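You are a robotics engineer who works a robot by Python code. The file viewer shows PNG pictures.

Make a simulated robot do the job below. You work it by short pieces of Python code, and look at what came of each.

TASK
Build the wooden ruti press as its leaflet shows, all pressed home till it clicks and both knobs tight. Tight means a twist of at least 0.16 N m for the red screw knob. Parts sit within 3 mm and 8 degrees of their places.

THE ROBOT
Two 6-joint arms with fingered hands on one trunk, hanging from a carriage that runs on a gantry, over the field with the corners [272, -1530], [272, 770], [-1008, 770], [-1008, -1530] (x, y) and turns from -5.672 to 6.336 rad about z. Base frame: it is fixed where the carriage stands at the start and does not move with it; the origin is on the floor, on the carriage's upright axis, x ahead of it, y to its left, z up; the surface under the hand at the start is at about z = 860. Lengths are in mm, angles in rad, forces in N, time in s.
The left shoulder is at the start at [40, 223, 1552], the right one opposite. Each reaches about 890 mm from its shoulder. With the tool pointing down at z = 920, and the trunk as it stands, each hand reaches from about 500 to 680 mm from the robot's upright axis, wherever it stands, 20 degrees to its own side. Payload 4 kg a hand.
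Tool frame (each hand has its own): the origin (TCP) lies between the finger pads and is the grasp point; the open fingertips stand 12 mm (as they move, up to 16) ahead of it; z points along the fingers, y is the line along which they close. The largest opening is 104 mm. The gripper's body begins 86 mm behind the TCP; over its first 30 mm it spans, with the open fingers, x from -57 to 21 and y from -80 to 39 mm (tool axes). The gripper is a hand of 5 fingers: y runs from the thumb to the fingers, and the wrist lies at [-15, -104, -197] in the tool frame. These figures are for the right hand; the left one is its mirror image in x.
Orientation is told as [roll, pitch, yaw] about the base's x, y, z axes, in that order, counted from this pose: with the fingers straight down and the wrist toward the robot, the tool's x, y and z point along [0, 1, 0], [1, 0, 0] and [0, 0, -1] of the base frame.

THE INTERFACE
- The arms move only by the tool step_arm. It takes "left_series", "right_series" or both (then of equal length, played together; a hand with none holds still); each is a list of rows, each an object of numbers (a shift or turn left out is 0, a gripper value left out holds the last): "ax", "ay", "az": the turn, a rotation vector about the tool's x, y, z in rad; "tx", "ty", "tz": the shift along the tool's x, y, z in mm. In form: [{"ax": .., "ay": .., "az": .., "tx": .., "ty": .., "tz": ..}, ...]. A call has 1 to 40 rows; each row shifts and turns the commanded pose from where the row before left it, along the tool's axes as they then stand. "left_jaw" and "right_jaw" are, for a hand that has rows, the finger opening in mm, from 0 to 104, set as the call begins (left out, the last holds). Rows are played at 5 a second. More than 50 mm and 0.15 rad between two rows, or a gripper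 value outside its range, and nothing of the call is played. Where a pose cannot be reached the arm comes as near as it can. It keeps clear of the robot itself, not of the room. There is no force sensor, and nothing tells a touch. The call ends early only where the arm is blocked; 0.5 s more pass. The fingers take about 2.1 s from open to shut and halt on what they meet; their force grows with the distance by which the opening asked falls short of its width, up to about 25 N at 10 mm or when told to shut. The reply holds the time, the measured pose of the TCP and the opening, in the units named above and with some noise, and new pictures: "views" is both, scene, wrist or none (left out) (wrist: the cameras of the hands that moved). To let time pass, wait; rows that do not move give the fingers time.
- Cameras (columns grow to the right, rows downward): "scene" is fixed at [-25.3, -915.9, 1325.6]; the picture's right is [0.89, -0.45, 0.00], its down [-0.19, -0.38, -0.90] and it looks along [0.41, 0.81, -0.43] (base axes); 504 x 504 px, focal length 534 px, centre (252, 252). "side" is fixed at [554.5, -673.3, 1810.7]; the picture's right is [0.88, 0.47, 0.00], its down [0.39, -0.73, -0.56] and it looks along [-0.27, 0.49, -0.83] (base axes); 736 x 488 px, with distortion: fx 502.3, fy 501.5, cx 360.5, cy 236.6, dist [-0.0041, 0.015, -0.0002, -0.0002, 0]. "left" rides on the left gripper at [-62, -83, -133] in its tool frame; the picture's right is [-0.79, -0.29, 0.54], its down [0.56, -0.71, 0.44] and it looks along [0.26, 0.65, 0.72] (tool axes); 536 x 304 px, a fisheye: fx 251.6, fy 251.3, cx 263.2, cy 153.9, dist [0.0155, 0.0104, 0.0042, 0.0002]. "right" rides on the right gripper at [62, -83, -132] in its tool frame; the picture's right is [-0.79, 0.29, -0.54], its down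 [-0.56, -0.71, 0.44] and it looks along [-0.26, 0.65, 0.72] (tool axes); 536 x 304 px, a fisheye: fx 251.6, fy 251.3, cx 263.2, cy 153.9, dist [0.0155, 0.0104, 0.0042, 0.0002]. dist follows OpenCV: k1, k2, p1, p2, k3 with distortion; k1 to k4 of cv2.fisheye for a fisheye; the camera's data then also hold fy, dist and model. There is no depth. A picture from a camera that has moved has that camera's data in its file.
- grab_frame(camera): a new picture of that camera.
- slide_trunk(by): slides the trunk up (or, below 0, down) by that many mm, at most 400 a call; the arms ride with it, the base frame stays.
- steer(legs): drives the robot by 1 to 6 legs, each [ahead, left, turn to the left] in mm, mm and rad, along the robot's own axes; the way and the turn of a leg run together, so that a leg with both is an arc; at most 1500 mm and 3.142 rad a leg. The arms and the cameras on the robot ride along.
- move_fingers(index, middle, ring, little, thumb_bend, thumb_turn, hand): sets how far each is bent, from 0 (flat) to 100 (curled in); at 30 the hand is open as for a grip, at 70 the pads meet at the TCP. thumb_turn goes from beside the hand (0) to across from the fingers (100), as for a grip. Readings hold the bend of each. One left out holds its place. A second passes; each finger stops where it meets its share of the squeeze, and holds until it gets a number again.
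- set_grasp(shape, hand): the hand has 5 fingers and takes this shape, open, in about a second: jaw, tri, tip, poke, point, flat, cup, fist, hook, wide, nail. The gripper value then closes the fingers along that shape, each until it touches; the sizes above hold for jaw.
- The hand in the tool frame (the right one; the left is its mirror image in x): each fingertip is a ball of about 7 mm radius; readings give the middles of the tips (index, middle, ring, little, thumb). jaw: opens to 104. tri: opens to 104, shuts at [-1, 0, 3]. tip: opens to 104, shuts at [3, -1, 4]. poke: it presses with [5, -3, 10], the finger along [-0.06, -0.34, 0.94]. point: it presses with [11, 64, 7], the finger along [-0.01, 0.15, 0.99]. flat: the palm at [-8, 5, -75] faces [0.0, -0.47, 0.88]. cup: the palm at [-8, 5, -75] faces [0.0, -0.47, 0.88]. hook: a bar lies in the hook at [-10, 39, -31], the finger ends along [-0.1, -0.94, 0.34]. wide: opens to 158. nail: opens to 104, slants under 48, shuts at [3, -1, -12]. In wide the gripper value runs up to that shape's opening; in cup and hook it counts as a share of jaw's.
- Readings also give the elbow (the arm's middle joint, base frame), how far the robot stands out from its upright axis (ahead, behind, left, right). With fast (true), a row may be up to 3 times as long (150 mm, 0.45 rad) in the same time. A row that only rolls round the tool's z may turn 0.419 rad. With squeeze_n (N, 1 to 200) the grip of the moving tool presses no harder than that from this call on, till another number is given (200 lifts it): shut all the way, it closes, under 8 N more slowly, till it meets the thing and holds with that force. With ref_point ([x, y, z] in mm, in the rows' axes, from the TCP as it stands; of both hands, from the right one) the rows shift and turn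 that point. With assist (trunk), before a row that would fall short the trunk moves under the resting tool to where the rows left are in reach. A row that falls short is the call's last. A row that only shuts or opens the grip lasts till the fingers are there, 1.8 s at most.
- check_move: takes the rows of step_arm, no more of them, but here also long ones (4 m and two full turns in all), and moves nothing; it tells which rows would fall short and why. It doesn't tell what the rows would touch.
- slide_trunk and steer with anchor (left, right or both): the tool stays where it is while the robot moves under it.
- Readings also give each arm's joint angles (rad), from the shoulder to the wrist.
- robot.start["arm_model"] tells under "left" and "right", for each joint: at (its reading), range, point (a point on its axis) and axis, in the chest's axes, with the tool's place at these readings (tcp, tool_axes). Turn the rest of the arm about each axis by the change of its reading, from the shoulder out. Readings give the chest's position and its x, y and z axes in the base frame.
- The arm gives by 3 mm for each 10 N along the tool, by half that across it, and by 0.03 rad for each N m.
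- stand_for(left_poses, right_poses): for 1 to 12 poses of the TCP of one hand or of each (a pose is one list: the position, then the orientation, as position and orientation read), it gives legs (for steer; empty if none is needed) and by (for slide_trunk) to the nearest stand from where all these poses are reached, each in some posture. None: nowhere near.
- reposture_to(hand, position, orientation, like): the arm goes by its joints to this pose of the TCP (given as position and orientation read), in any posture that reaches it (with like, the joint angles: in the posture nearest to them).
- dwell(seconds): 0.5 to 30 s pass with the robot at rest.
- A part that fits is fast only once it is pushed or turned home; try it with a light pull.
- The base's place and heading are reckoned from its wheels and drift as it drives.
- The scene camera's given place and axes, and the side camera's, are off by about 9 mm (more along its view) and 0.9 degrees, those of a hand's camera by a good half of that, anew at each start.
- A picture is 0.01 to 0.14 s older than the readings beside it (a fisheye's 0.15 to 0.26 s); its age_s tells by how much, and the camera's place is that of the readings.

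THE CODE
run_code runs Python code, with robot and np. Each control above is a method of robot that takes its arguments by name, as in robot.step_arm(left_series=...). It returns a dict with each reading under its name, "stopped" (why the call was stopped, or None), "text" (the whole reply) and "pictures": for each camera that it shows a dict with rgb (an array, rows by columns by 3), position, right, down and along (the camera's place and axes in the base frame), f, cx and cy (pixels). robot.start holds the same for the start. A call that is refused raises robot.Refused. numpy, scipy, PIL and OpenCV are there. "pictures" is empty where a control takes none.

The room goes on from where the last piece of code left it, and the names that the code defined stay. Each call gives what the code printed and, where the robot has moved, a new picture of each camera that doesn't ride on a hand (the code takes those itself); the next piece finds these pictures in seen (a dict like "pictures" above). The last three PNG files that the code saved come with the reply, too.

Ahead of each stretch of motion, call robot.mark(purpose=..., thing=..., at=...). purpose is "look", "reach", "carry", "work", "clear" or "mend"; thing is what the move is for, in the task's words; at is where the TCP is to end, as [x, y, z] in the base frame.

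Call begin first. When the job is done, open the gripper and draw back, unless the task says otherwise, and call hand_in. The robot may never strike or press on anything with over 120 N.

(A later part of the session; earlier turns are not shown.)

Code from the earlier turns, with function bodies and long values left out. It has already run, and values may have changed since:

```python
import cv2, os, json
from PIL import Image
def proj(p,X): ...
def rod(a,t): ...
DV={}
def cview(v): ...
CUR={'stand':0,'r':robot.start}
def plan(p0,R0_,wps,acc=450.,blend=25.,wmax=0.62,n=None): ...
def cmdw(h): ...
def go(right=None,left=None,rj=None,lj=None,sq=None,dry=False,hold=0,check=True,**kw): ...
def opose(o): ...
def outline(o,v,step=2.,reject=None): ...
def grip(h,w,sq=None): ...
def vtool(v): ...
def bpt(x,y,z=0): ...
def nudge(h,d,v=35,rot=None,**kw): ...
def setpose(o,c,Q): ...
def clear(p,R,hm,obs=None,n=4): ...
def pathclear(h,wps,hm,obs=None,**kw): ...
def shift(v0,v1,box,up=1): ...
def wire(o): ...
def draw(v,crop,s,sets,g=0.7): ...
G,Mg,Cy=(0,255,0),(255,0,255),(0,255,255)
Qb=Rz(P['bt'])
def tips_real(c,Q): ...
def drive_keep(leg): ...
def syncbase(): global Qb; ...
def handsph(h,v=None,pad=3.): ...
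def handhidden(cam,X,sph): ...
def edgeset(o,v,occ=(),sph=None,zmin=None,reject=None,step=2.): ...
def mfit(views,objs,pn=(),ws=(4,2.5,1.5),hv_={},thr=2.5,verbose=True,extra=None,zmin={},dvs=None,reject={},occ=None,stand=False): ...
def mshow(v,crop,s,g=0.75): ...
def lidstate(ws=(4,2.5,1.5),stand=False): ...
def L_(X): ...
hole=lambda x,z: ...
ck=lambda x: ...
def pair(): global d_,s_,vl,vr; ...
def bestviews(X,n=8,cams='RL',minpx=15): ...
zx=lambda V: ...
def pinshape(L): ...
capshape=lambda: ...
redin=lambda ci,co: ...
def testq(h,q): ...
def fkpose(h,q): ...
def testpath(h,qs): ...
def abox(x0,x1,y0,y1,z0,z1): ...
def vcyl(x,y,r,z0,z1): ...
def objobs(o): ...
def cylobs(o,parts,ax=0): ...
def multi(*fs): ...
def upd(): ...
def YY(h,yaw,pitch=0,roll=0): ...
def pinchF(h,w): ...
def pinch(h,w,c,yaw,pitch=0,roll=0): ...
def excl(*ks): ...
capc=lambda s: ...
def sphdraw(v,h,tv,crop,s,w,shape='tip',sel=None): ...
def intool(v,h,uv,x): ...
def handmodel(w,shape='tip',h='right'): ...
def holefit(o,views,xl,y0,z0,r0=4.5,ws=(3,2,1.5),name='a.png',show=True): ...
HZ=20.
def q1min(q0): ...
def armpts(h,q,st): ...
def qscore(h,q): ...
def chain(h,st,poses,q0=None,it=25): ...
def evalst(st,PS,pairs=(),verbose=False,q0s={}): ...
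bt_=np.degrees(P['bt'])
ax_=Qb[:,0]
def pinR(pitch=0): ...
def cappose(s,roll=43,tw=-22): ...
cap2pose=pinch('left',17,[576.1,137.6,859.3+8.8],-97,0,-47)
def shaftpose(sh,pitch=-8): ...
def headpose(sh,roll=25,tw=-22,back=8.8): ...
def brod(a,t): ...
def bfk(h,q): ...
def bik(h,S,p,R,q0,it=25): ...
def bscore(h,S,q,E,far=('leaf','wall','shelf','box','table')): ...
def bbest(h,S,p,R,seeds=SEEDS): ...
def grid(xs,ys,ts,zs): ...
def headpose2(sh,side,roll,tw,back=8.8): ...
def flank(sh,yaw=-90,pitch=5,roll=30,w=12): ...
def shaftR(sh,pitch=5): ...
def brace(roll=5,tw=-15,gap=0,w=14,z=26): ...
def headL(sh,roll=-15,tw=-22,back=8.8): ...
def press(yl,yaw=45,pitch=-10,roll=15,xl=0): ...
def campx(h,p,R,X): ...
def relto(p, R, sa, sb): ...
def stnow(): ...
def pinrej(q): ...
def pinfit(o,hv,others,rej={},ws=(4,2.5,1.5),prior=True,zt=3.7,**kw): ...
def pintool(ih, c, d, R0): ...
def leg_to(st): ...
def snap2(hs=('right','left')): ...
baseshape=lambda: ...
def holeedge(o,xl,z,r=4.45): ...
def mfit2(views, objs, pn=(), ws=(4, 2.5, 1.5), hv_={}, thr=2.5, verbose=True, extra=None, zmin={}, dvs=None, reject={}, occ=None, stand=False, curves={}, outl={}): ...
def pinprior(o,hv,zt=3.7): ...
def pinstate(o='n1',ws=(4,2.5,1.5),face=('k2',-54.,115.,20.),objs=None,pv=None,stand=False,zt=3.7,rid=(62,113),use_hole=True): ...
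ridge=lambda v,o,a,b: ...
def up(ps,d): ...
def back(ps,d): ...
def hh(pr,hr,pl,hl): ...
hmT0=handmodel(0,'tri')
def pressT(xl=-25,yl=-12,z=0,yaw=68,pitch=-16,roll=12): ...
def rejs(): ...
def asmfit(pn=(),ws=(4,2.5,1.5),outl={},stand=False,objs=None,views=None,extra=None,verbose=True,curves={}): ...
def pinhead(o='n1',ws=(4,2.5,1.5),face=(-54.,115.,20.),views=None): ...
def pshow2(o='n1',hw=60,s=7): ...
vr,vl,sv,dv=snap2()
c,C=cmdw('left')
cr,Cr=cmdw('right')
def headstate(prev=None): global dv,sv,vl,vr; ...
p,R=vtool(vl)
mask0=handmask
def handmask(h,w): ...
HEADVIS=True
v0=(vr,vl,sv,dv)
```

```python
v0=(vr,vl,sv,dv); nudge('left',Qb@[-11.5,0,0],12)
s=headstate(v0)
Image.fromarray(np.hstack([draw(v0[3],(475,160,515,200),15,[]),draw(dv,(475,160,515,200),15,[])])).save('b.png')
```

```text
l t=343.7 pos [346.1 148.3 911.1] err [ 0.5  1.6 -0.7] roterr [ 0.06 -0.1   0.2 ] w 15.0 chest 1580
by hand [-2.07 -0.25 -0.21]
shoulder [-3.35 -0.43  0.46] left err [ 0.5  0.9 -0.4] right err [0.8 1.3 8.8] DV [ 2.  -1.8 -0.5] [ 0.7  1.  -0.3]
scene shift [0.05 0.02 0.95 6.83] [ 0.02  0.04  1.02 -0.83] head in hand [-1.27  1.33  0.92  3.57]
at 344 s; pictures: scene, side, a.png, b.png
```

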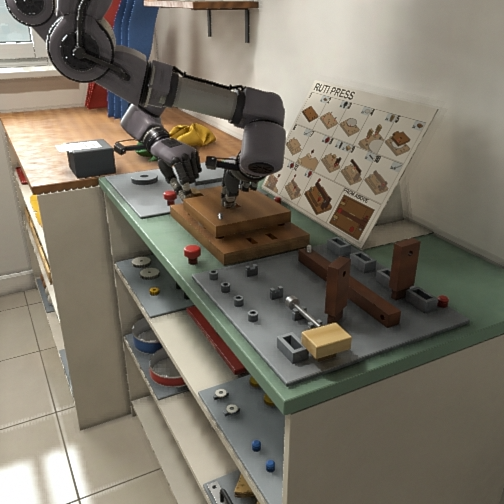

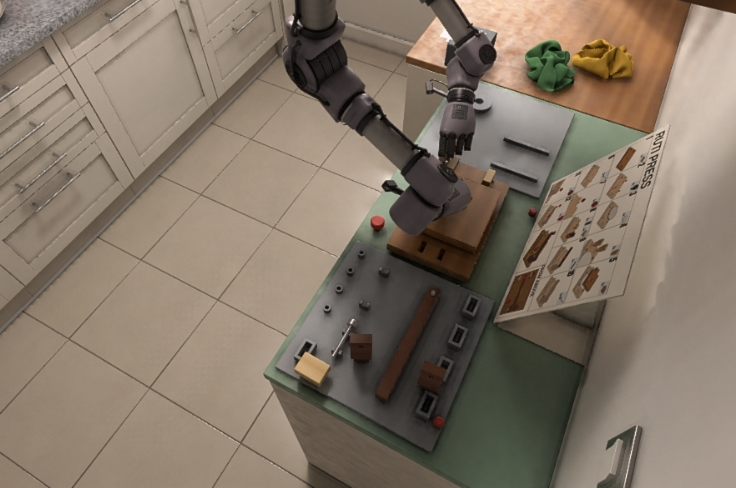

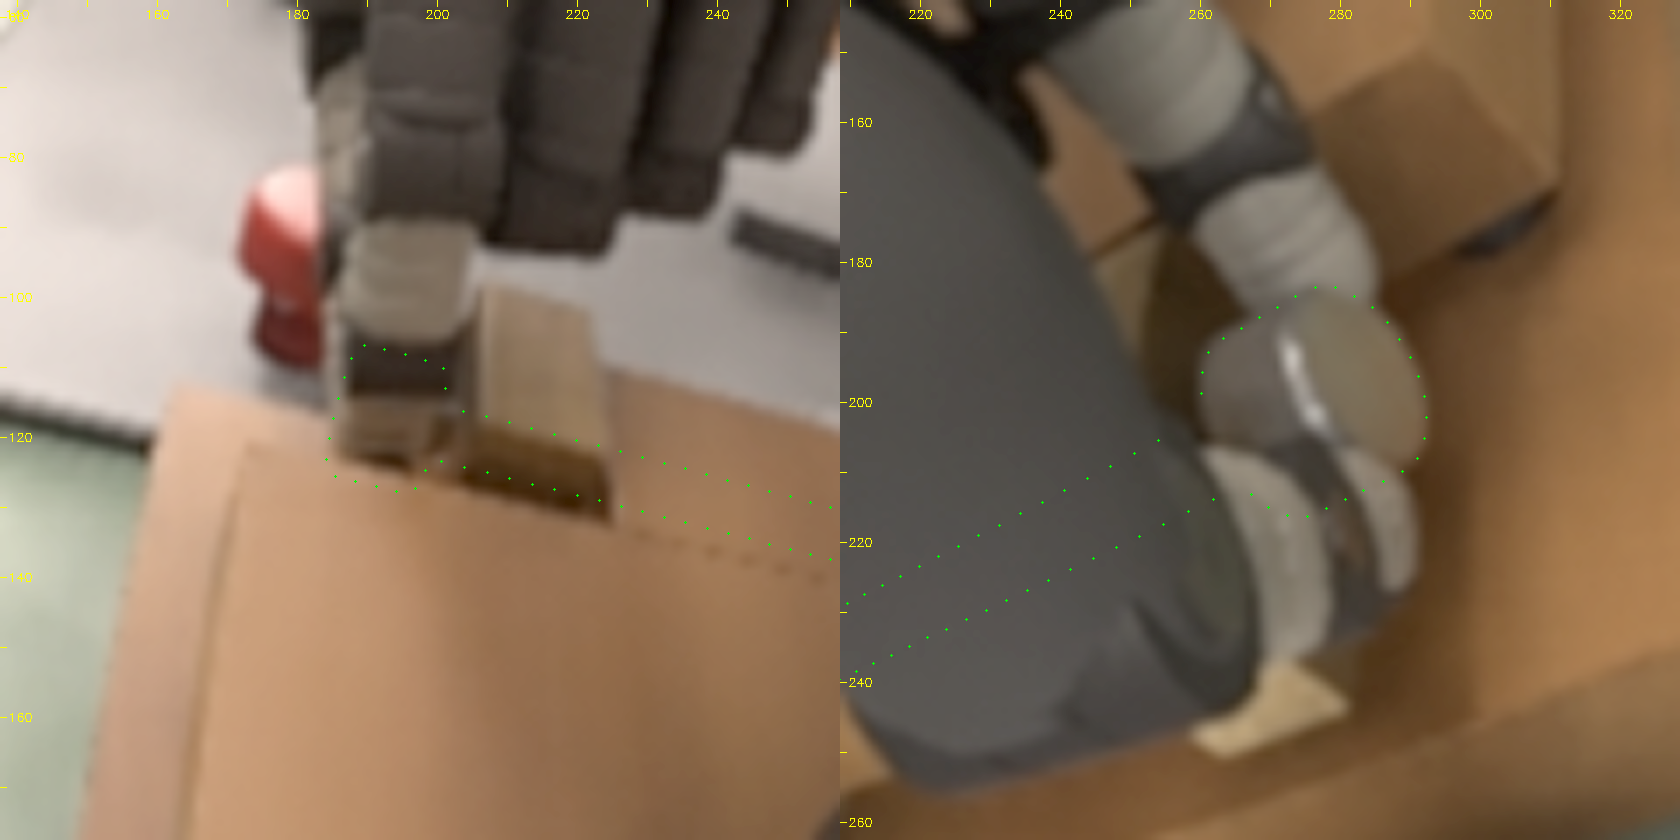

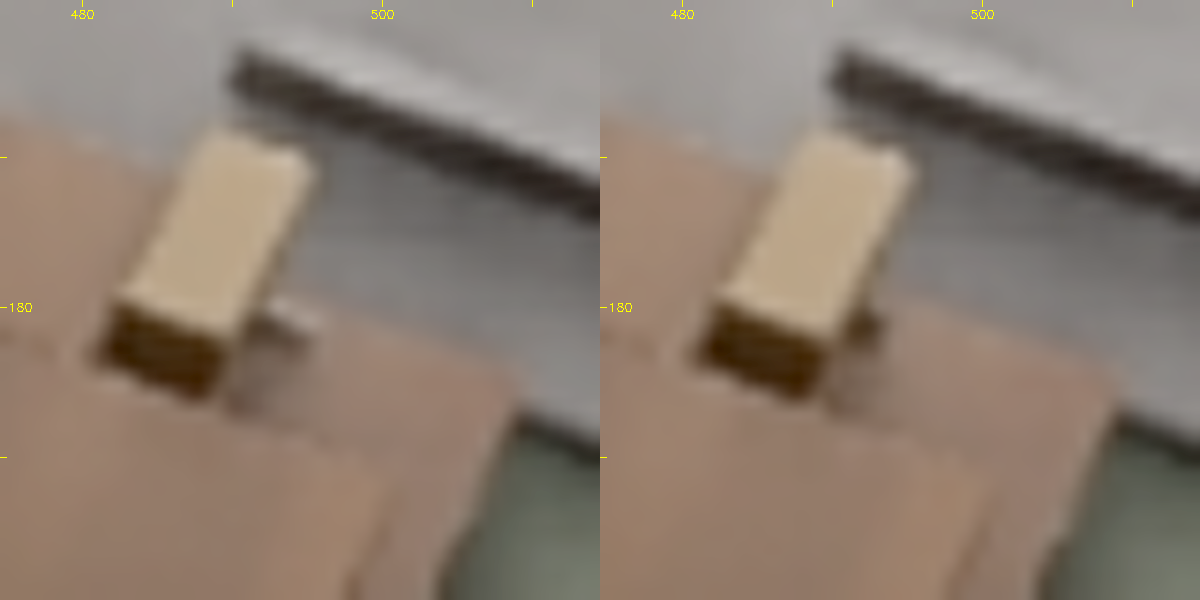

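```python
O_=np.array([743,245,1124.]); U_=np.array([0,-416,0.]); V_=np.array([-151,0,-261.])
def leafimg(v,s=3.2):
    cam=cview(v); u,w=np.meshgrid(np.linspace(0,1,int(416*s)),np.linspace(0,1,int(301*s))); X=O_+u[...,None]*U_+w[...,None]*V_
    uv=proj(cam,X.reshape(-1,3)).reshape(*u.shape,2).astype(np.float32); return cv2.remap(cam['rgb'],uv[...,0],uv[...,1],cv2.INTER_CUBIC)
Image.fromarray(np.vstack([leafimg('R82')[60:],leafimg('L161')[60:]])).save('a.png')
```

```text
at 344 s; pictures: a.png
```

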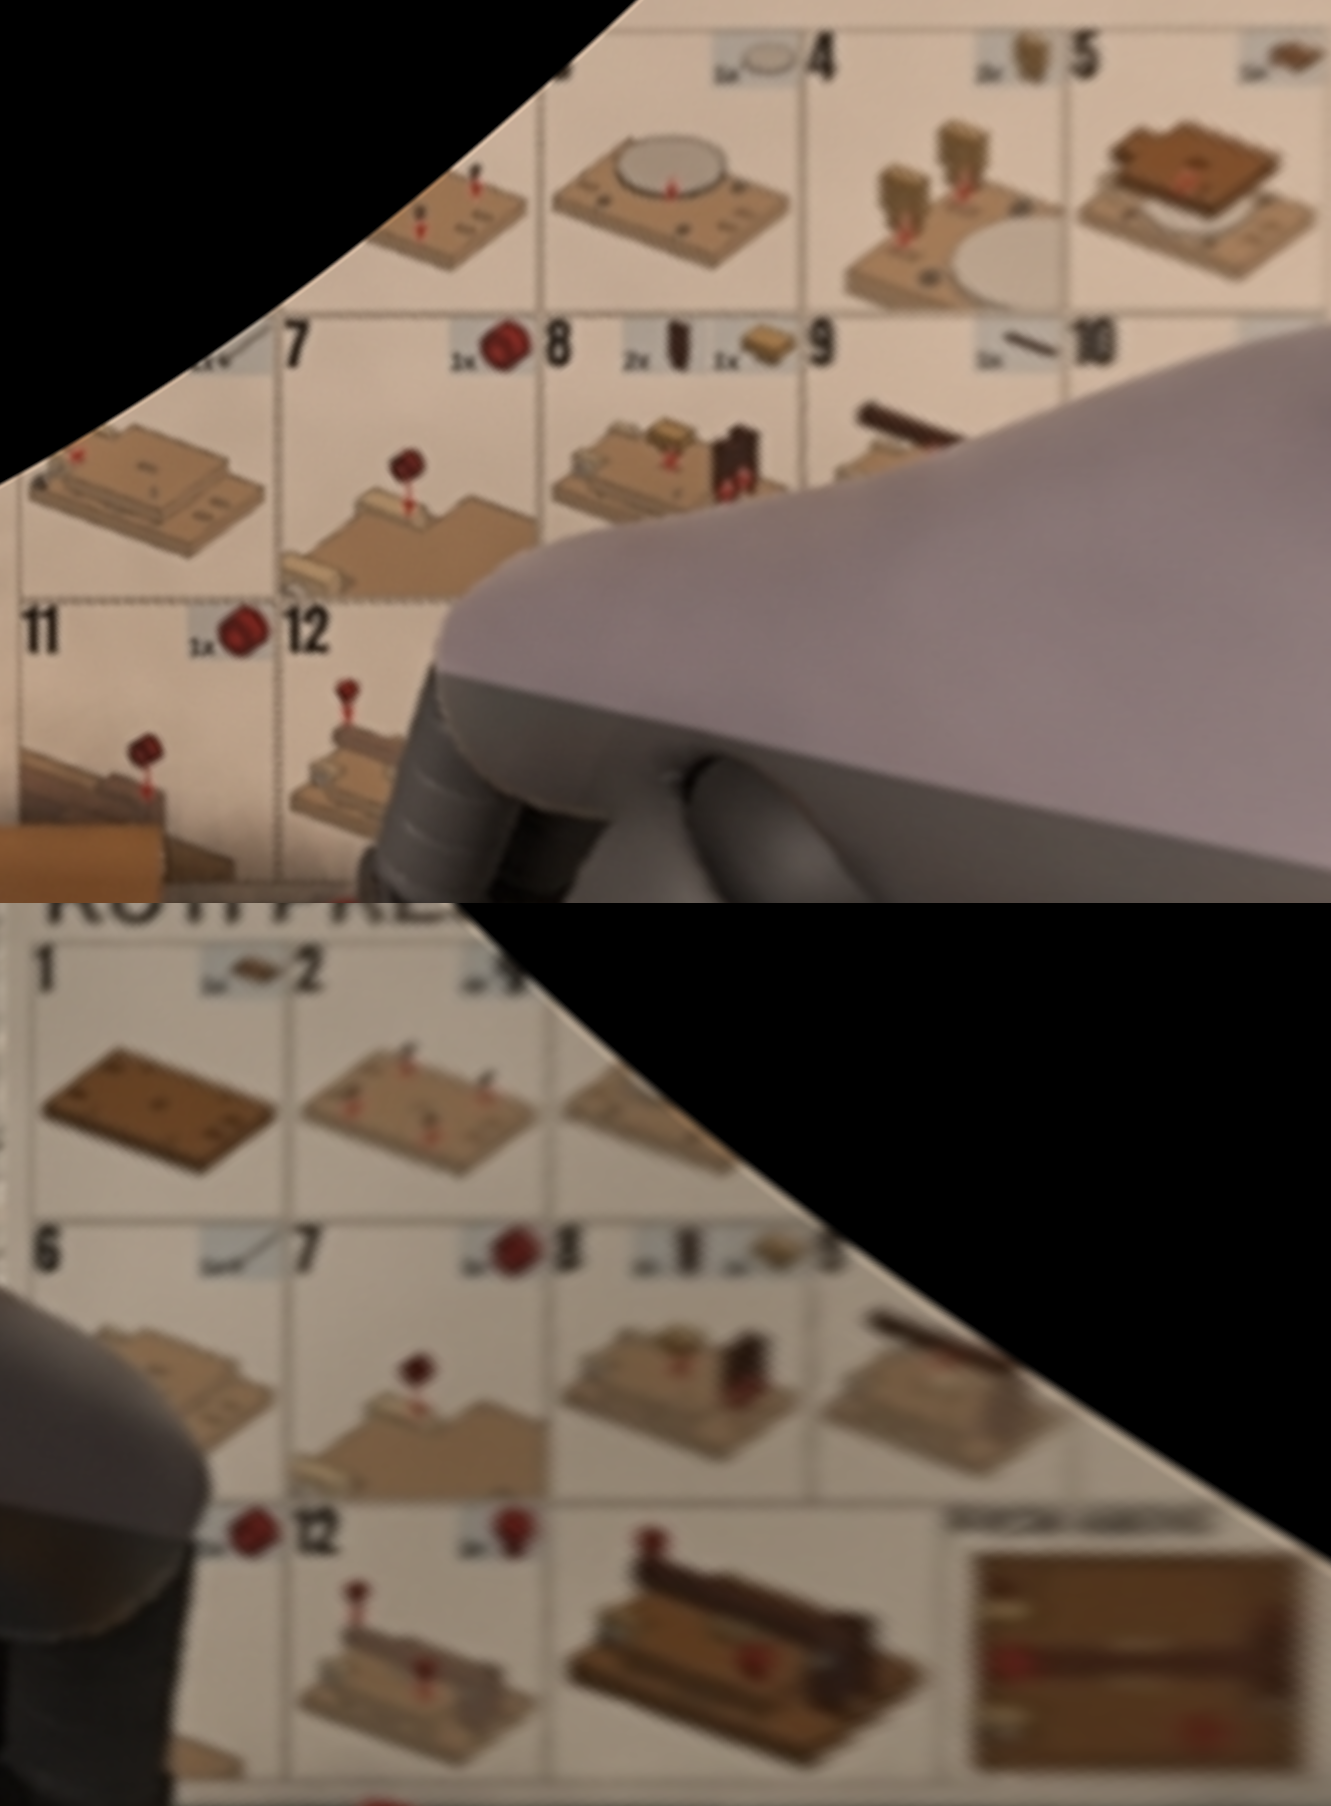

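```python
robot.mark(purpose='work',thing='long pin',at=[351,148,911])
c,C=cmdw('left'); cr,Cr=cmdw('right'); v0=(vr,vl,sv,dv)
go(left=[(c+Qb@[-7,0,0],C,20)],right=[(cr+[0,0,-3],Cr,10)])
go(left=[(c+Qb@[0,0,0],C,20),(c+Qb@[14.5,0,0],C,12)],hold=2)
s=headstate(v0)
Image.fromarray(np.hstack([draw(v0[3],(475,160,515,200),15,[]),draw(dv,(475,160,515,200),15,[])])).save('b.png')
```

```text
r t=344.3 pos [388.6  19.8 929.8] err [ 1.3  0.7 12. ] roterr [ 0.43 -0.44 -0.18] w 0.0 chest 1580
l t=344.3 pos [339.3 148.8 911.7] err [ 0.7  2.2 -0.1] roterr [ 0.06 -0.1   0.2 ] w 15.0 chest 1580
l t=346.4 pos [352.5 148.3 911.9] err [-7.6  1.4  0.1] roterr [ 0.03  0.59 -0.05] w 15.0 chest 1579
by hand [ 3.55 -0.   -0.63]
shoulder [ 0.82 -0.15 -0.1 ] left err [-8.4  1.2 -0.7] right err [ 0.6  2.1 10.9] DV [ 1.2 -0.  -0.6] [ 0.5  2.4 -0.7]
scene shift [ 0.04  0.04  1.04 -5.38] [0.05 0.03 0.97 1.41] head in hand [ 2.33 -1.29  1.    1.24]
at 346 s; pictures: scene, side, a.png, b.png
```

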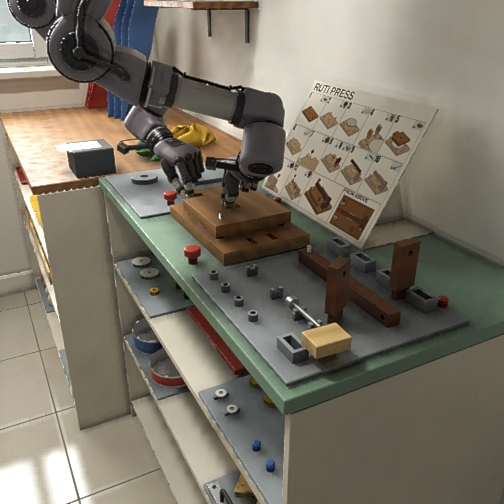

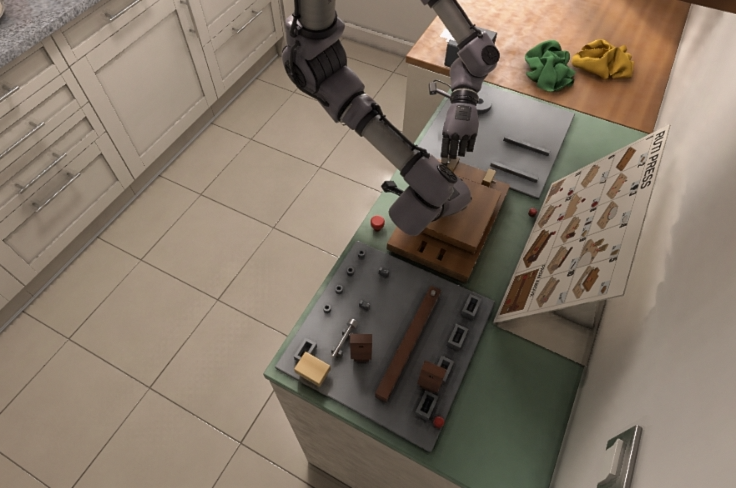

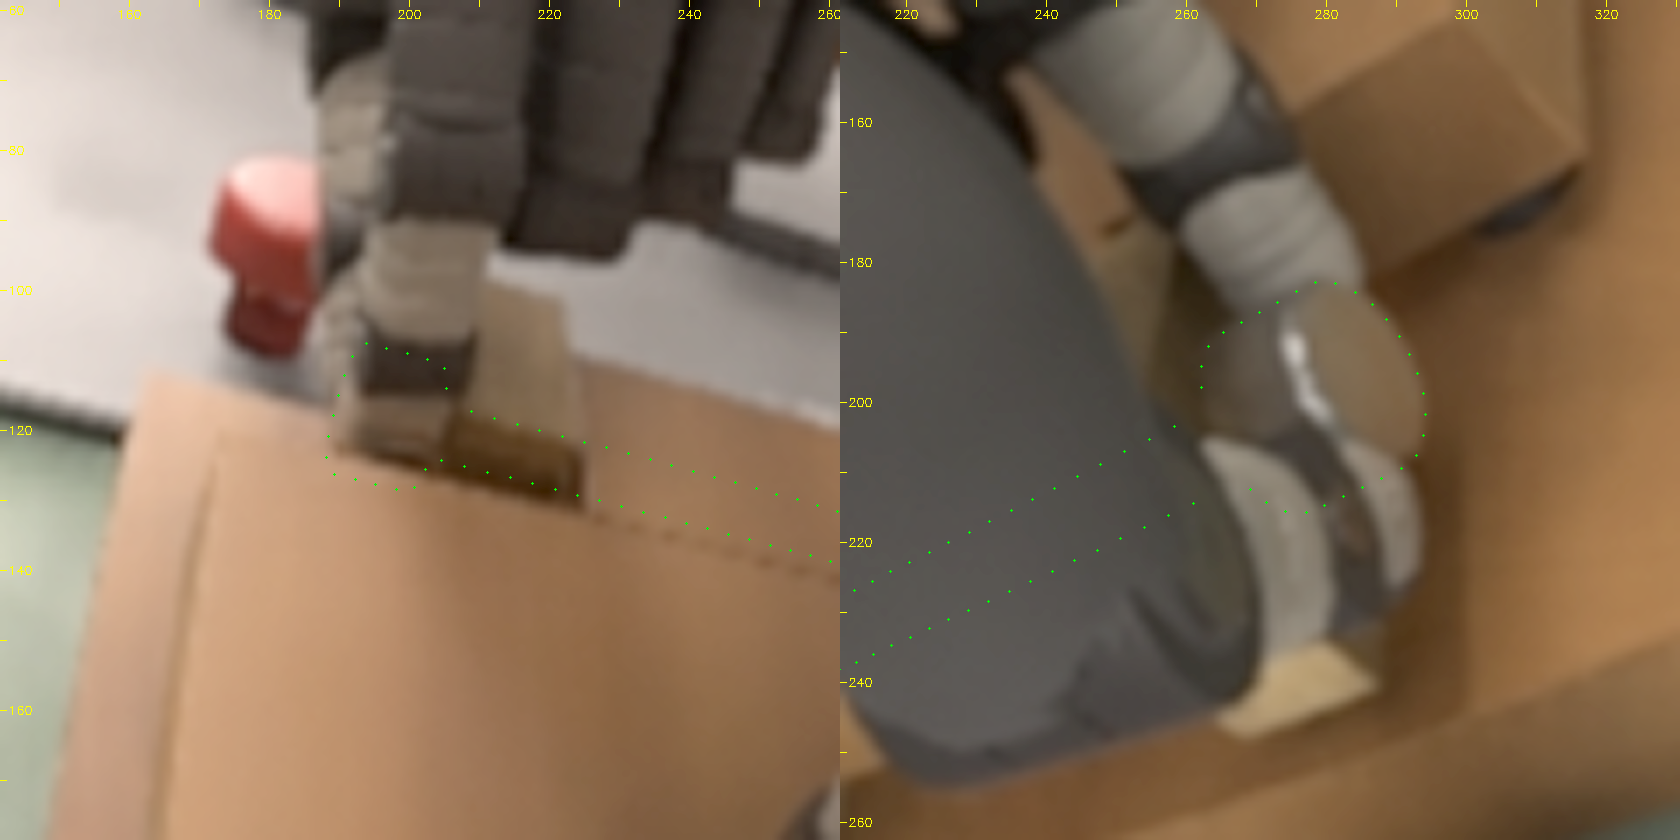

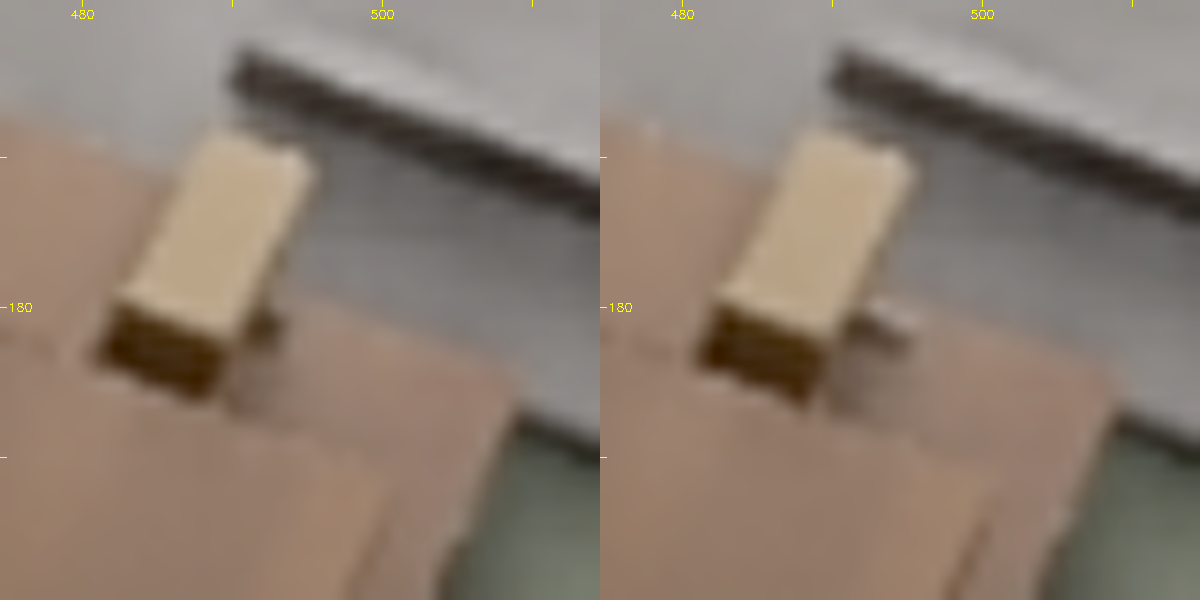

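```python
v0=(vr,vl,sv,dv); print(cmdw('left')[0]); nudge('left',Qb@[-12.0,0,0],12)
s=headstate(v0)
Image.fromarray(np.hstack([draw(v0[3],(475,160,515,200),15,[]),draw(dv,(475,160,515,200),15,[])])).save('b.png')
```

```text
[360.124 146.87  911.809]
l t=347.9 pos [349.4 146.8 911.1] err [ 1.3  0.  -0.7] roterr [0.04 0.   0.27] w 14.5 chest 1580
by hand [ 1.08 -0.61 -0.46]
shoulder [-0.33 -0.29  0.12] left err [ 1.1  0.6 -0.6] right err [ 1.   2.  10.7] DV [ 0.6 -1.5 -1.1] [-1.   1.   0.7]
scene shift [ 0.05  0.01  1.   -0.07] [ 0.01 -0.    1.   -0.02] head in hand [-1.7   2.01  0.99  1.34]
at 348 s; pictures: scene, side, a.png, b.png
```

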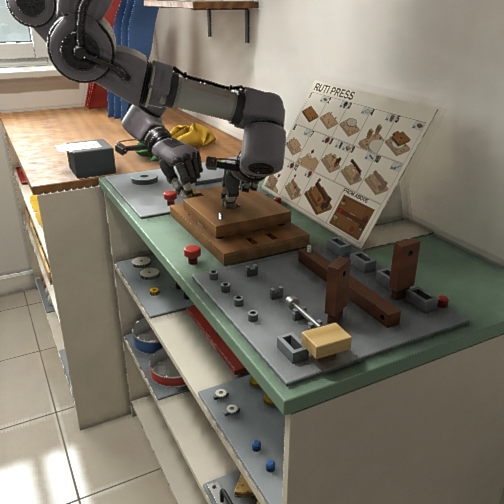

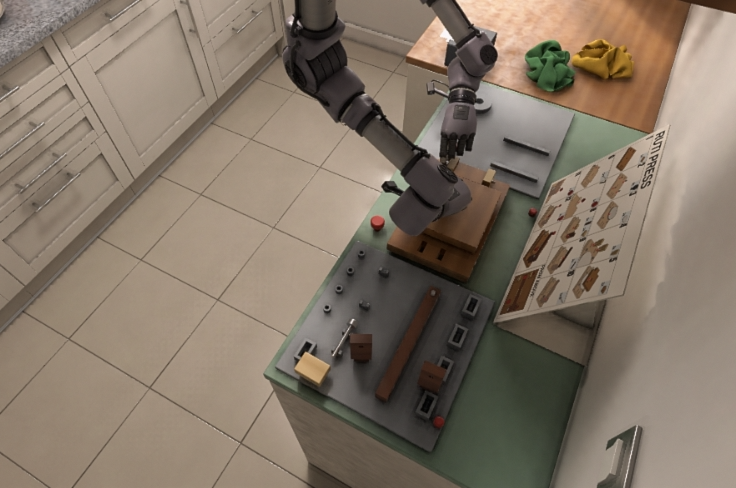

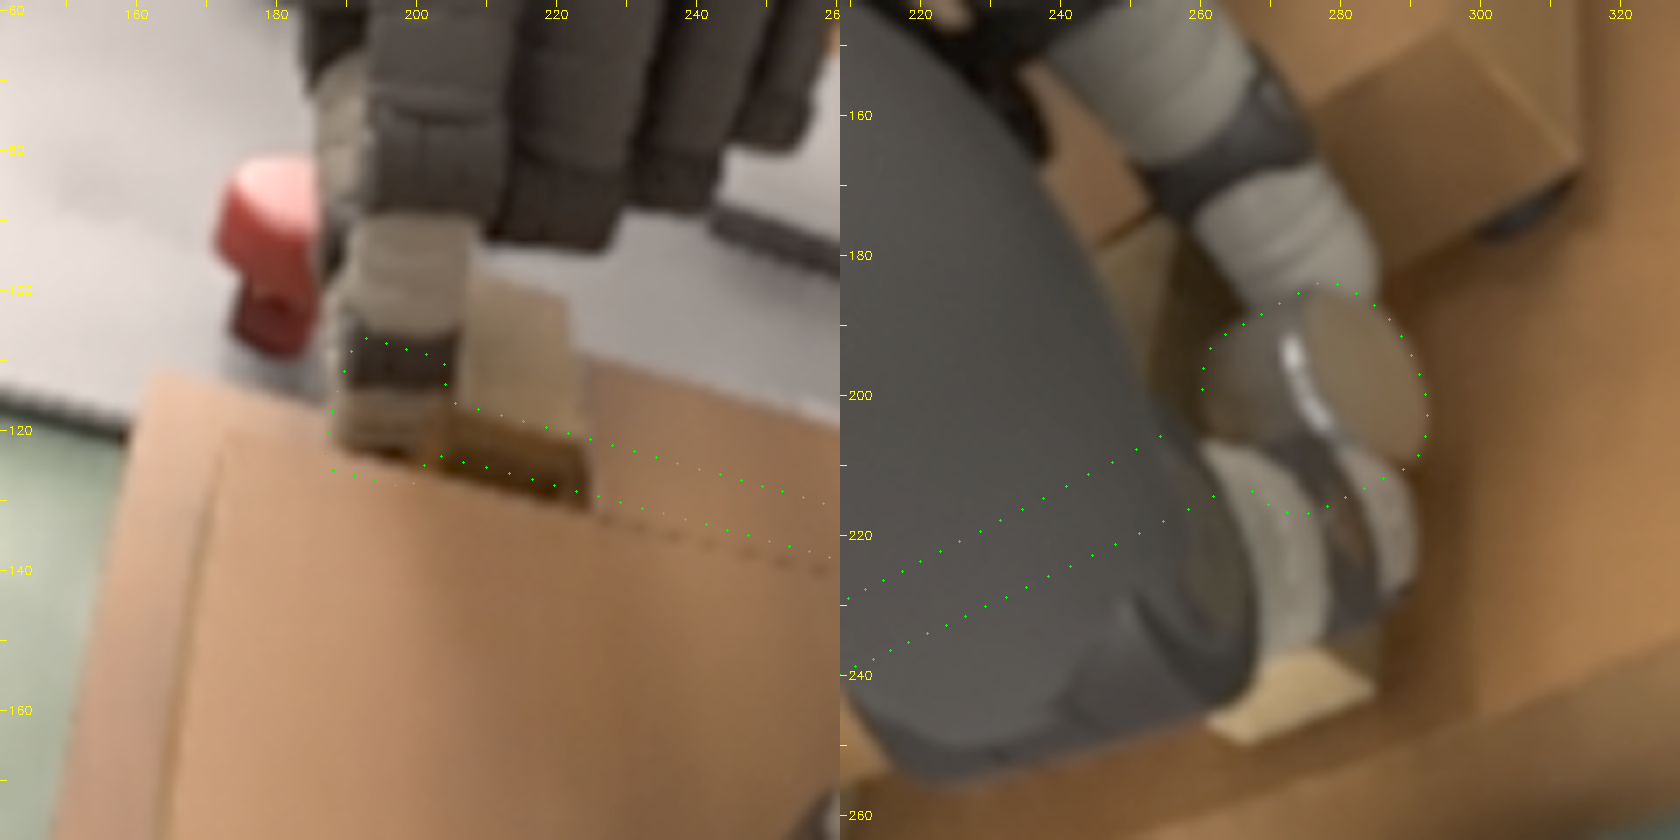

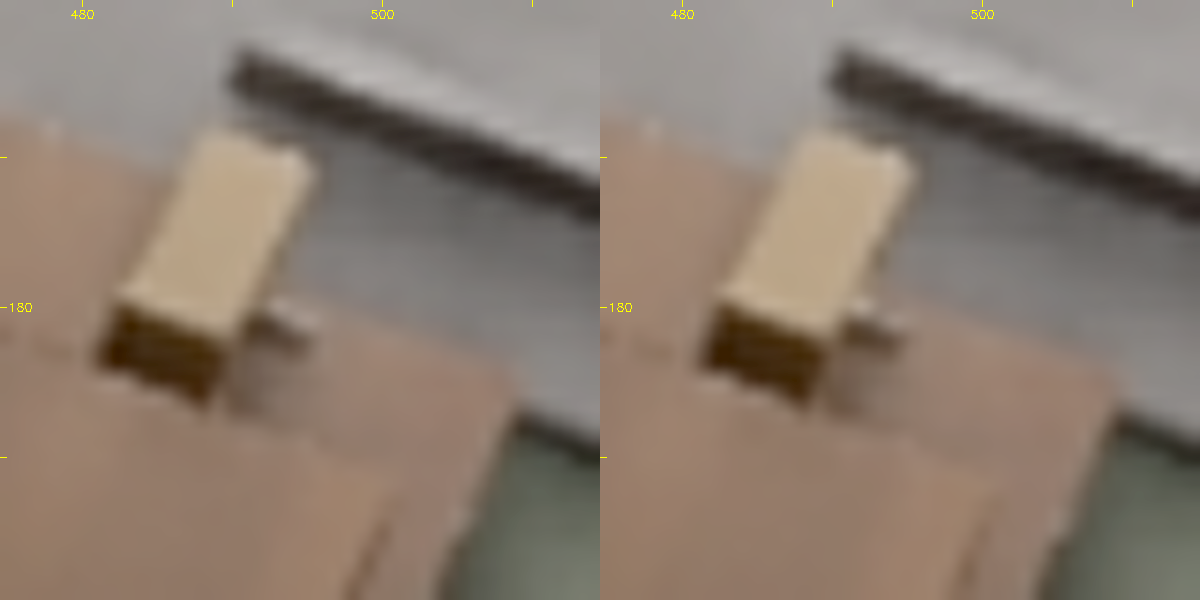

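```python
setpose('n1',bpt(-53.6,115,HZ-0.3),Qb); upd()
TRI0=np.array([[5.9,6.6,4.4],[-10,6.8,4.6],[0.3,-7.8,3.2]])
def backing(yaw,pitch,roll,k=1,gap=0,hx=-53.6-13.2,yh=115,zh=20.):
    R=YY('right',yaw+bt_,pitch,roll); return bpt(hx-7.2-gap,yh,zh)-R@TRI0[k],R
S0=grid(np.arange(120,275,25),np.arange(130,480,20),np.arange(-0.85,-0.1,0.1),[1578])
sL,qL=bbest('left',S0,*cappose(0)); sL2,_=bbest('left',S0,*cappose(16)); sL3,_=bbest('left',S0,*up(cappose(16),[-10,0,35])); sL=np.min([sL,sL2,sL3],0); m=sL>0.03; S1=S0[m]; sL=sL[m]; print(len(S1))
out=[]
for yaw in (60,75,90,105):
  for pitch in (-25,-12,0,12):
    for roll in (-72,-60,-45,-30):
        ps=backing(yaw,pitch,roll); f=ps[1].T@-ax_
        if abs(f[1])>0.36: continue
        cl=clear(*ps,hmT0,excl('pin1'),2); cp=clear(*ps,hmT0,['pin1'])['pin1']
        if min(cl.values())<3 or cp<-1.2: continue
        s,q=bbest('right',S1,*ps); t=np.minimum(s,sL); i=np.argmax(t); out.append((round(t[i],2),yaw,pitch,roll,f.round(2).tolist(),cl,cp,S1[i].round(2).tolist(),q[i].round(2).tolist()))
for o in sorted(out,key=lambda o:-o[0])[:12]: print(o)
```

```text
469
(np.float64(0.17), 75, -12, -30, [0.81, -0.25, -0.53], {'base': 4.7, 'lid': 8.5}, -0.6, [245.0, 370.0, -0.85, 1578.0], [-0.3, -0.01, 1.52, 0.98, -1.46, -2.54])
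(np.float64(0.14), 75, 0, -30, [0.84, -0.26, -0.48], {'base': 4.8, 'lid': 8.9}, -0.6, [220.0, 430.0, -0.85, 1578.0], [-0.22, -0.05, 1.54, 0.77, -1.4, -2.53])
(np.float64(0.09), 90, 12, -30, [0.87, -0.0, -0.5], {'lid': 4.0, 'base': 4.9}, -0.5, [245.0, 430.0, -0.85, 1578.0], [-0.26, -0.09, 1.61, 0.55, -1.47, -2.77])
(np.float64(0.08), 75, 12, -30, [0.86, -0.25, -0.44], {'base': 4.9, 'lid': 9.4}, -0.6, [245.0, 430.0, -0.85, 1578.0], [-0.35, -0.11, 1.67, 0.55, -1.3, -2.58])
at 348 s; pictures: none, as the robot has not moved
```

```python
out=[]
for yaw in (68,75,82,90):
  for pitch in (-24,-16,-8,0):
    for roll in (-55,-45,-35,-25):
        ps=backing(yaw,pitch,roll,zh=23); f=ps[1].T@-ax_
        if abs(f[1])>0.36: continue
        cl=clear(*ps,hmT0,excl('pin1'),2); cp=clear(*ps,hmT0,['pin1'])['pin1']
        if min(cl.values())<3.5 or cp<-1.2: continue
        s,q=bbest('right',S1,*ps); t=np.minimum(s,sL); i=np.argmax(t); ok=np.where(t>0.06)[0]
        j=ok[np.argmax(S1[ok,2]*1000-S1[ok,1])] if len(ok) else i
        out.append((float(round(t[i],2)),yaw,pitch,roll,f.round(2).tolist(),cl,S1[i].round(2).tolist(),q[i].round(2).tolist(),S1[j].round(2).tolist()))
for o in sorted(out,key=lambda o:-o[0])[:12]: print(o)
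```

```text
(0.22, 68, -24, -35, [0.67, -0.34, -0.66], {'base': 4.3, 'lid': 12.4}, [245.0, 330.0, -0.85, 1578.0], [-0.35, 0.03, 1.43, 1.3, -1.38, -2.63], [220.0, 190.0, -0.25, 1578.0])
(0.22, 75, -24, -35, [0.73, -0.24, -0.64], {'base': 4.3, 'lid': 9.3}, [195.0, 390.0, -0.85, 1578.0], [-0.08, 0.03, 1.21, 1.24, -1.5, -2.62], [245.0, 170.0, -0.25, 1578.0])
(0.22, 82, -24, -35, [0.78, -0.13, -0.61], {'base': 4.3, 'lid': 6.0}, [270.0, 310.0, -0.85, 1578.0], [-0.31, 0.03, 1.39, 1.18, -1.58, -2.7], [245.0, 170.0, -0.15, 1578.0])
(0.2, 68, -24, -25, [0.78, -0.34, -0.53], {'base': 5.8, 'lid': 10.9}, [220.0, 370.0, -0.85, 1578.0], [-0.19, 0.01, 1.36, 1.15, -1.49, -2.41], [270.0, 170.0, -0.25, 1578.0])
(0.2, 75, -24, -25, [0.83, -0.24, -0.5], {'base': 5.8, 'lid': 7.5}, [245.0, 350.0, -0.85, 1578.0], [-0.21, 0.02, 1.37, 1.11, -1.59, -2.47], [245.0, 170.0, -0.15, 1578.0])
(0.2, 75, -16, -35, [0.75, -0.25, -0.61], {'base': 6.0, 'lid': 9.1}, [245.0, 350.0, -0.85, 1578.0], [-0.33, 0.01, 1.49, 1.12, -1.43, -2.63], [270.0, 190.0, -0.25, 1578.0])
(0.2, 82, -16, -35, [0.79, -0.13, -0.6], {'lid': 5.8, 'base': 6.0}, [195.0, 410.0, -0.85, 1578.0], [-0.05, 0.01, 1.25, 1.07, -1.55, -2.65], [245.0, 190.0, -0.25, 1578.0])
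(0.19, 82, -24, -25, [0.87, -0.13, -0.47], {'lid': 3.9, 'base': 5.8}, [195.0, 410.0, -0.85, 1578.0], [0.09, 0.0, 1.06, 1.04, -1.68, -2.54], [245.0, 170.0, -0.15, 1578.0])
(0.18, 75, -16, -45, [0.63, -0.25, -0.73], {'base': 4.5, 'lid': 9.8}, [170.0, 390.0, -0.85, 1578.0], [-0.14, -0.01, 1.27, 1.23, -1.36, -2.79], [195.0, 250.0, -0.45, 1578.0])
(0.18, 75, -8, -45, [0.66, -0.26, -0.71], {'base': 4.6, 'lid': 9.3}, [195.0, 370.0, -0.75, 1578.0], [-0.35, 0.01, 1.51, 1.18, -1.21, -2.78], [170.0, 270.0, -0.45, 1578.0])
(0.17, 75, -16, -25, [0.85, -0.25, -0.47], {'base': 7.6, 'lid': 7.7}, [220.0, 390.0, -0.85, 1578.0], [-0.16, -0.02, 1.41, 0.97, -1.55, -2.44], [270.0, 210.0, -0.35, 1578.0])
(0.17, 75, -8, -35, [0.77, -0.26, -0.58], {'base': 6.7, 'lid': 9.0}, [245.0, 370.0, -0.85, 1578.0], [-0.35, -0.01, 1.57, 0.99, -1.39, -2.63], [270.0, 230.0, -0.35, 1578.0])
at 348 s; pictures: none, as the robot has not moved
```

```python
Sn=np.array([stnow()]); Sx=np.vstack([Sn,Sn+[5,20,0,0],Sn+[10,40,0,0]]); out=[]
for yaw in (70,75,80,85,90):
  for pitch in (-40,-35,-30,-25):
    for roll in (-40,-32,-25,-15):
      for yh in (115,112):
        ps=backing(yaw,pitch,roll,zh=24.5,yh=yh); f=ps[1].T@-ax_
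        if abs(f[1])>0.33: continue
        cl=clear(*ps,hmT0,excl('pin1'),2); cp=clear(*ps,hmT0,['pin1'])['pin1']
        if min(cl.values())<3 or cp<-1.2: continue
        s,q=bbest('right',Sx,*ps); out.append((s.round(2).tolist(),yaw,pitch,roll,yh,f.round(2).tolist(),cl,q[0].round(2).tolist()))
for o in sorted(out,key=lambda o:-o[0][0])[:10]: print(o)
for nm,ps in (('cap2',cap2pose),('cap2up',up(cap2pose,[0,0,45])),('capP',cappose(0)),('capPup',up(cappose(16),[-10,0,35]))): print(nm,bbest('left',Sx,*ps)[0].round(2))
```

```text
([0.09, 0.1, 0.11], 80, -40, -32, 112, [0.78, -0.13, -0.62], {'base': 3.4, 'lid': 5.1}, [-0.53, -0.1, 1.22, 1.67, -1.21, -2.89])
([0.09, 0.13, 0.14], 85, -40, -32, 115, [0.82, -0.07, -0.58], {'base': 3.4, 'lid': 4.4}, [-0.5, -0.1, 1.22, 1.58, -1.26, -2.84])
([0.08, 0.12, 0.16], 75, -40, -25, 112, [0.81, -0.2, -0.56], {'base': 4.3, 'lid': 5.9}, [-0.55, -0.11, 1.28, 1.61, -1.18, -2.75])
([0.08, 0.1, 0.11], 80, -40, -32, 115, [0.78, -0.13, -0.62], {'base': 3.4, 'lid': 7.0}, [-0.53, -0.11, 1.21, 1.66, -1.21, -2.89])
([0.08, 0.12, 0.17], 80, -40, -25, 112, [0.85, -0.13, -0.52], {'lid': 3.5, 'base': 4.3}, [-0.52, -0.11, 1.28, 1.54, -1.24, -2.7])
([0.07, 0.11, 0.15], 70, -40, -25, 115, [0.76, -0.26, -0.6], {'base': 4.3, 'lid': 8.2}, [-0.58, -0.12, 1.26, 1.69, -1.13, -2.81])
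([0.07, 0.12, 0.16], 70, -40, -25, 112, [0.76, -0.26, -0.6], {'base': 4.3, 'lid': 8.2}, [-0.58, -0.12, 1.27, 1.7, -1.13, -2.8])
([0.07, 0.11, 0.16], 75, -40, -25, 115, [0.81, -0.2, -0.56], {'base': 4.3, 'lid': 7.7}, [-0.55, -0.12, 1.28, 1.61, -1.18, -2.75])
([0.07, 0.11, 0.16], 75, -40, -15, 112, [0.89, -0.2, -0.41], {'lid': 3.3, 'base': 5.7}, [-0.52, -0.12, 1.34, 1.44, -1.25, -2.51])
([0.07, 0.12, 0.16], 80, -40, -25, 115, [0.85, -0.13, -0.52], {'base': 4.3, 'lid': 5.1}, [-0.52, -0.12, 1.28, 1.53, -1.24, -2.71])
cap2 [0.12 0.07 0.03]
cap2up [ 0.06  0.01 -0.04]
capP [0.22 0.19 0.15]
capPup [0.23 0.19 0.15]
at 348 s; pictures: none, as the robot has not moved
```

```python
BK=dict(yaw=76,pitch=-38,roll=-25)
bk=lambda gap:backing(76,-38,-25,gap=gap,zh=24.5,yh=114.5)
cl,Cl=cmdw('left'); cr,Cr=cmdw('right'); hmL28=handmodel(28,'tip','left')
capH=up(cap2pose,[-3,0,32])
wl=[(cl+[-4,12,40],Cl,90,12),(np.array([450,160,975.]),YY('left',-93,-12,-28),200),(capH[0]+[-5,0,12],capH[1],200,10),(*capH,100)]
b1=up(bk(25),[0,0,28]); wr=[(cr+[0,0,16],Cr,22,3),(cr+[-6,4,45],Cr,70,15),(b1[0],b1[1],130,15),(*bk(6),60)]
print(pathclear('left',wl,hmL28),pathclear('right',wr,hmT0))
A_=plan(*cmdw('right'),wr,n=30); B_=plan(*cmdw('left'),wl,n=30); print('hand-hand',min(hh(a,hmT0,b,hmL28) for a,b in zip(A_,B_)))
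print(clear(*bk(0),hmT0,None,7)); _=go(right=wr,left=wl,dry=True)
```

```text
{'lid': (1.5, 0), 'pin1': (3.0, 1), 'k2': (3.1, 0), 'base': (4.6, 0), 'knobB': (17.6, 0)} {'lid': (-14.3, 0), 'base': (4.7, 59), 'pin1': (5.4, 59), 'stud2': (17.4, 0), 'k2': (18.7, 59)}
hand-hand 55.0
{'pin1': -0.6, 'base': 4.7, 'lid': 6.8, 'k2': 12.7, 'table': 32.6, 'mat2': 38.1, 'knobB': 43.0}
16 rows left hand would fall short: row 10 (row 10: the arm would meet the robot's body; short by 11.0 mm and 0.035 rad; another posture of the arm reaches the last pose; with assist the robot looks for a place from which the rows are in reach)
left fingertips at the last pose, as now bent (base frame): [[569.0, 124.0, 901.0], [536.0, 149.0, 952.0], [542.0, 154.0, 969.0], [550.0, 158.0, 983.0], [574.0, 151.0, 903.0]]
right fingertips at the last pose, as now bent (base frame): [[315.0, 149.0, 907.0], [325.0, 136.0, 912.0], [302.0, 95.0, 962.0], [313.0, 84.0, 968.0], [317.0, 141.0, 907.0]]
at 348 s; pictures: scene, side
```

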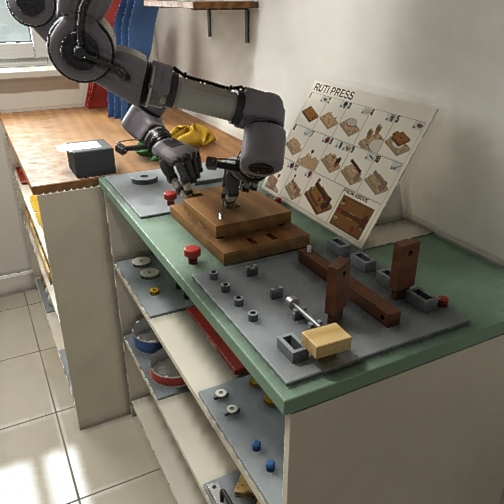

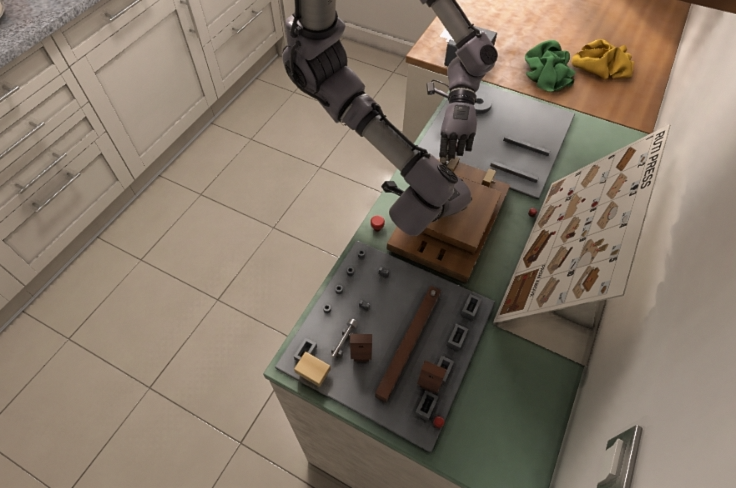

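```python
wl=[(cl+[-4,12,40],Cl,90,12),(np.array([455,178,965.]),YY('left',-93,-18,-28),200),(capH[0]+[-8,8,12],capH[1],200,10),(*capH,100)]
print(pathclear('left',wl,hmL28))
robot.mark(purpose='reach',thing='red cap',at=capH[0].round().tolist())
grip('left',28)
go(right=wr,left=wl)
HEADVIS=False
vr,vl,sv,dv=snap2(); asmfit(ws=(5,3,2,1.5))
print(CUR['r']['right_fingertips'],CUR['r']['left_fingertips'])
Image.fromarray(np.vstack([mshow(vr,(0,0,536,304),2),mshow(vl,(0,0,536,304),2)])).save('hands.png')
```

```text
{'lid': (1.5, 0), 'pin1': (3.0, 1), 'k2': (3.1, 0), 'base': (4.6, 0), 'knobB': (17.6, 0)}
l t=349.4 pos [348.9 146.5 911.2] err [ 0.8 -0.3 -0.6] roterr [ 0.02 -0.16  0.05] w 27.1 chest 1580
r t=353.1 pos [317.2 142.2 909.3] err [-0.6  0.3  1.8] roterr [ 0.08  0.14 -0.16] w 0.0 chest 1580
l t=353.1 pos [572.6 139.4 905.6] err [ 0.6  1.1 -0.1] roterr [-0.17  0.06  0.18] w 25.0 chest 1580
n 696 med px 0.35 
{'L@R176': 74, 'Bs@R176': 132, 'L@L176': 80, 'Bs@L176': 253, 'k1@L176': 145} {'R176': [1.7, 2.4, -1.1], 'L176': [0.1, -2.9, -0.6]}
[[5.9, 5.1, 4.3], [-10.0, 0.7, 1.8], [-26.8, -3.8, -66.2], [-43.4, -7.0, -69.8], [-1.4, -0.1, 1.1]] [[-7.3, 19.5, 4.9], [10.2, -4.4, -47.0], [26.1, -6.1, -55.9], [42.2, -8.8, -61.4], [0.0, -22.1, 3.3]]
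at 353 s; pictures: scene, side, hands.png
```

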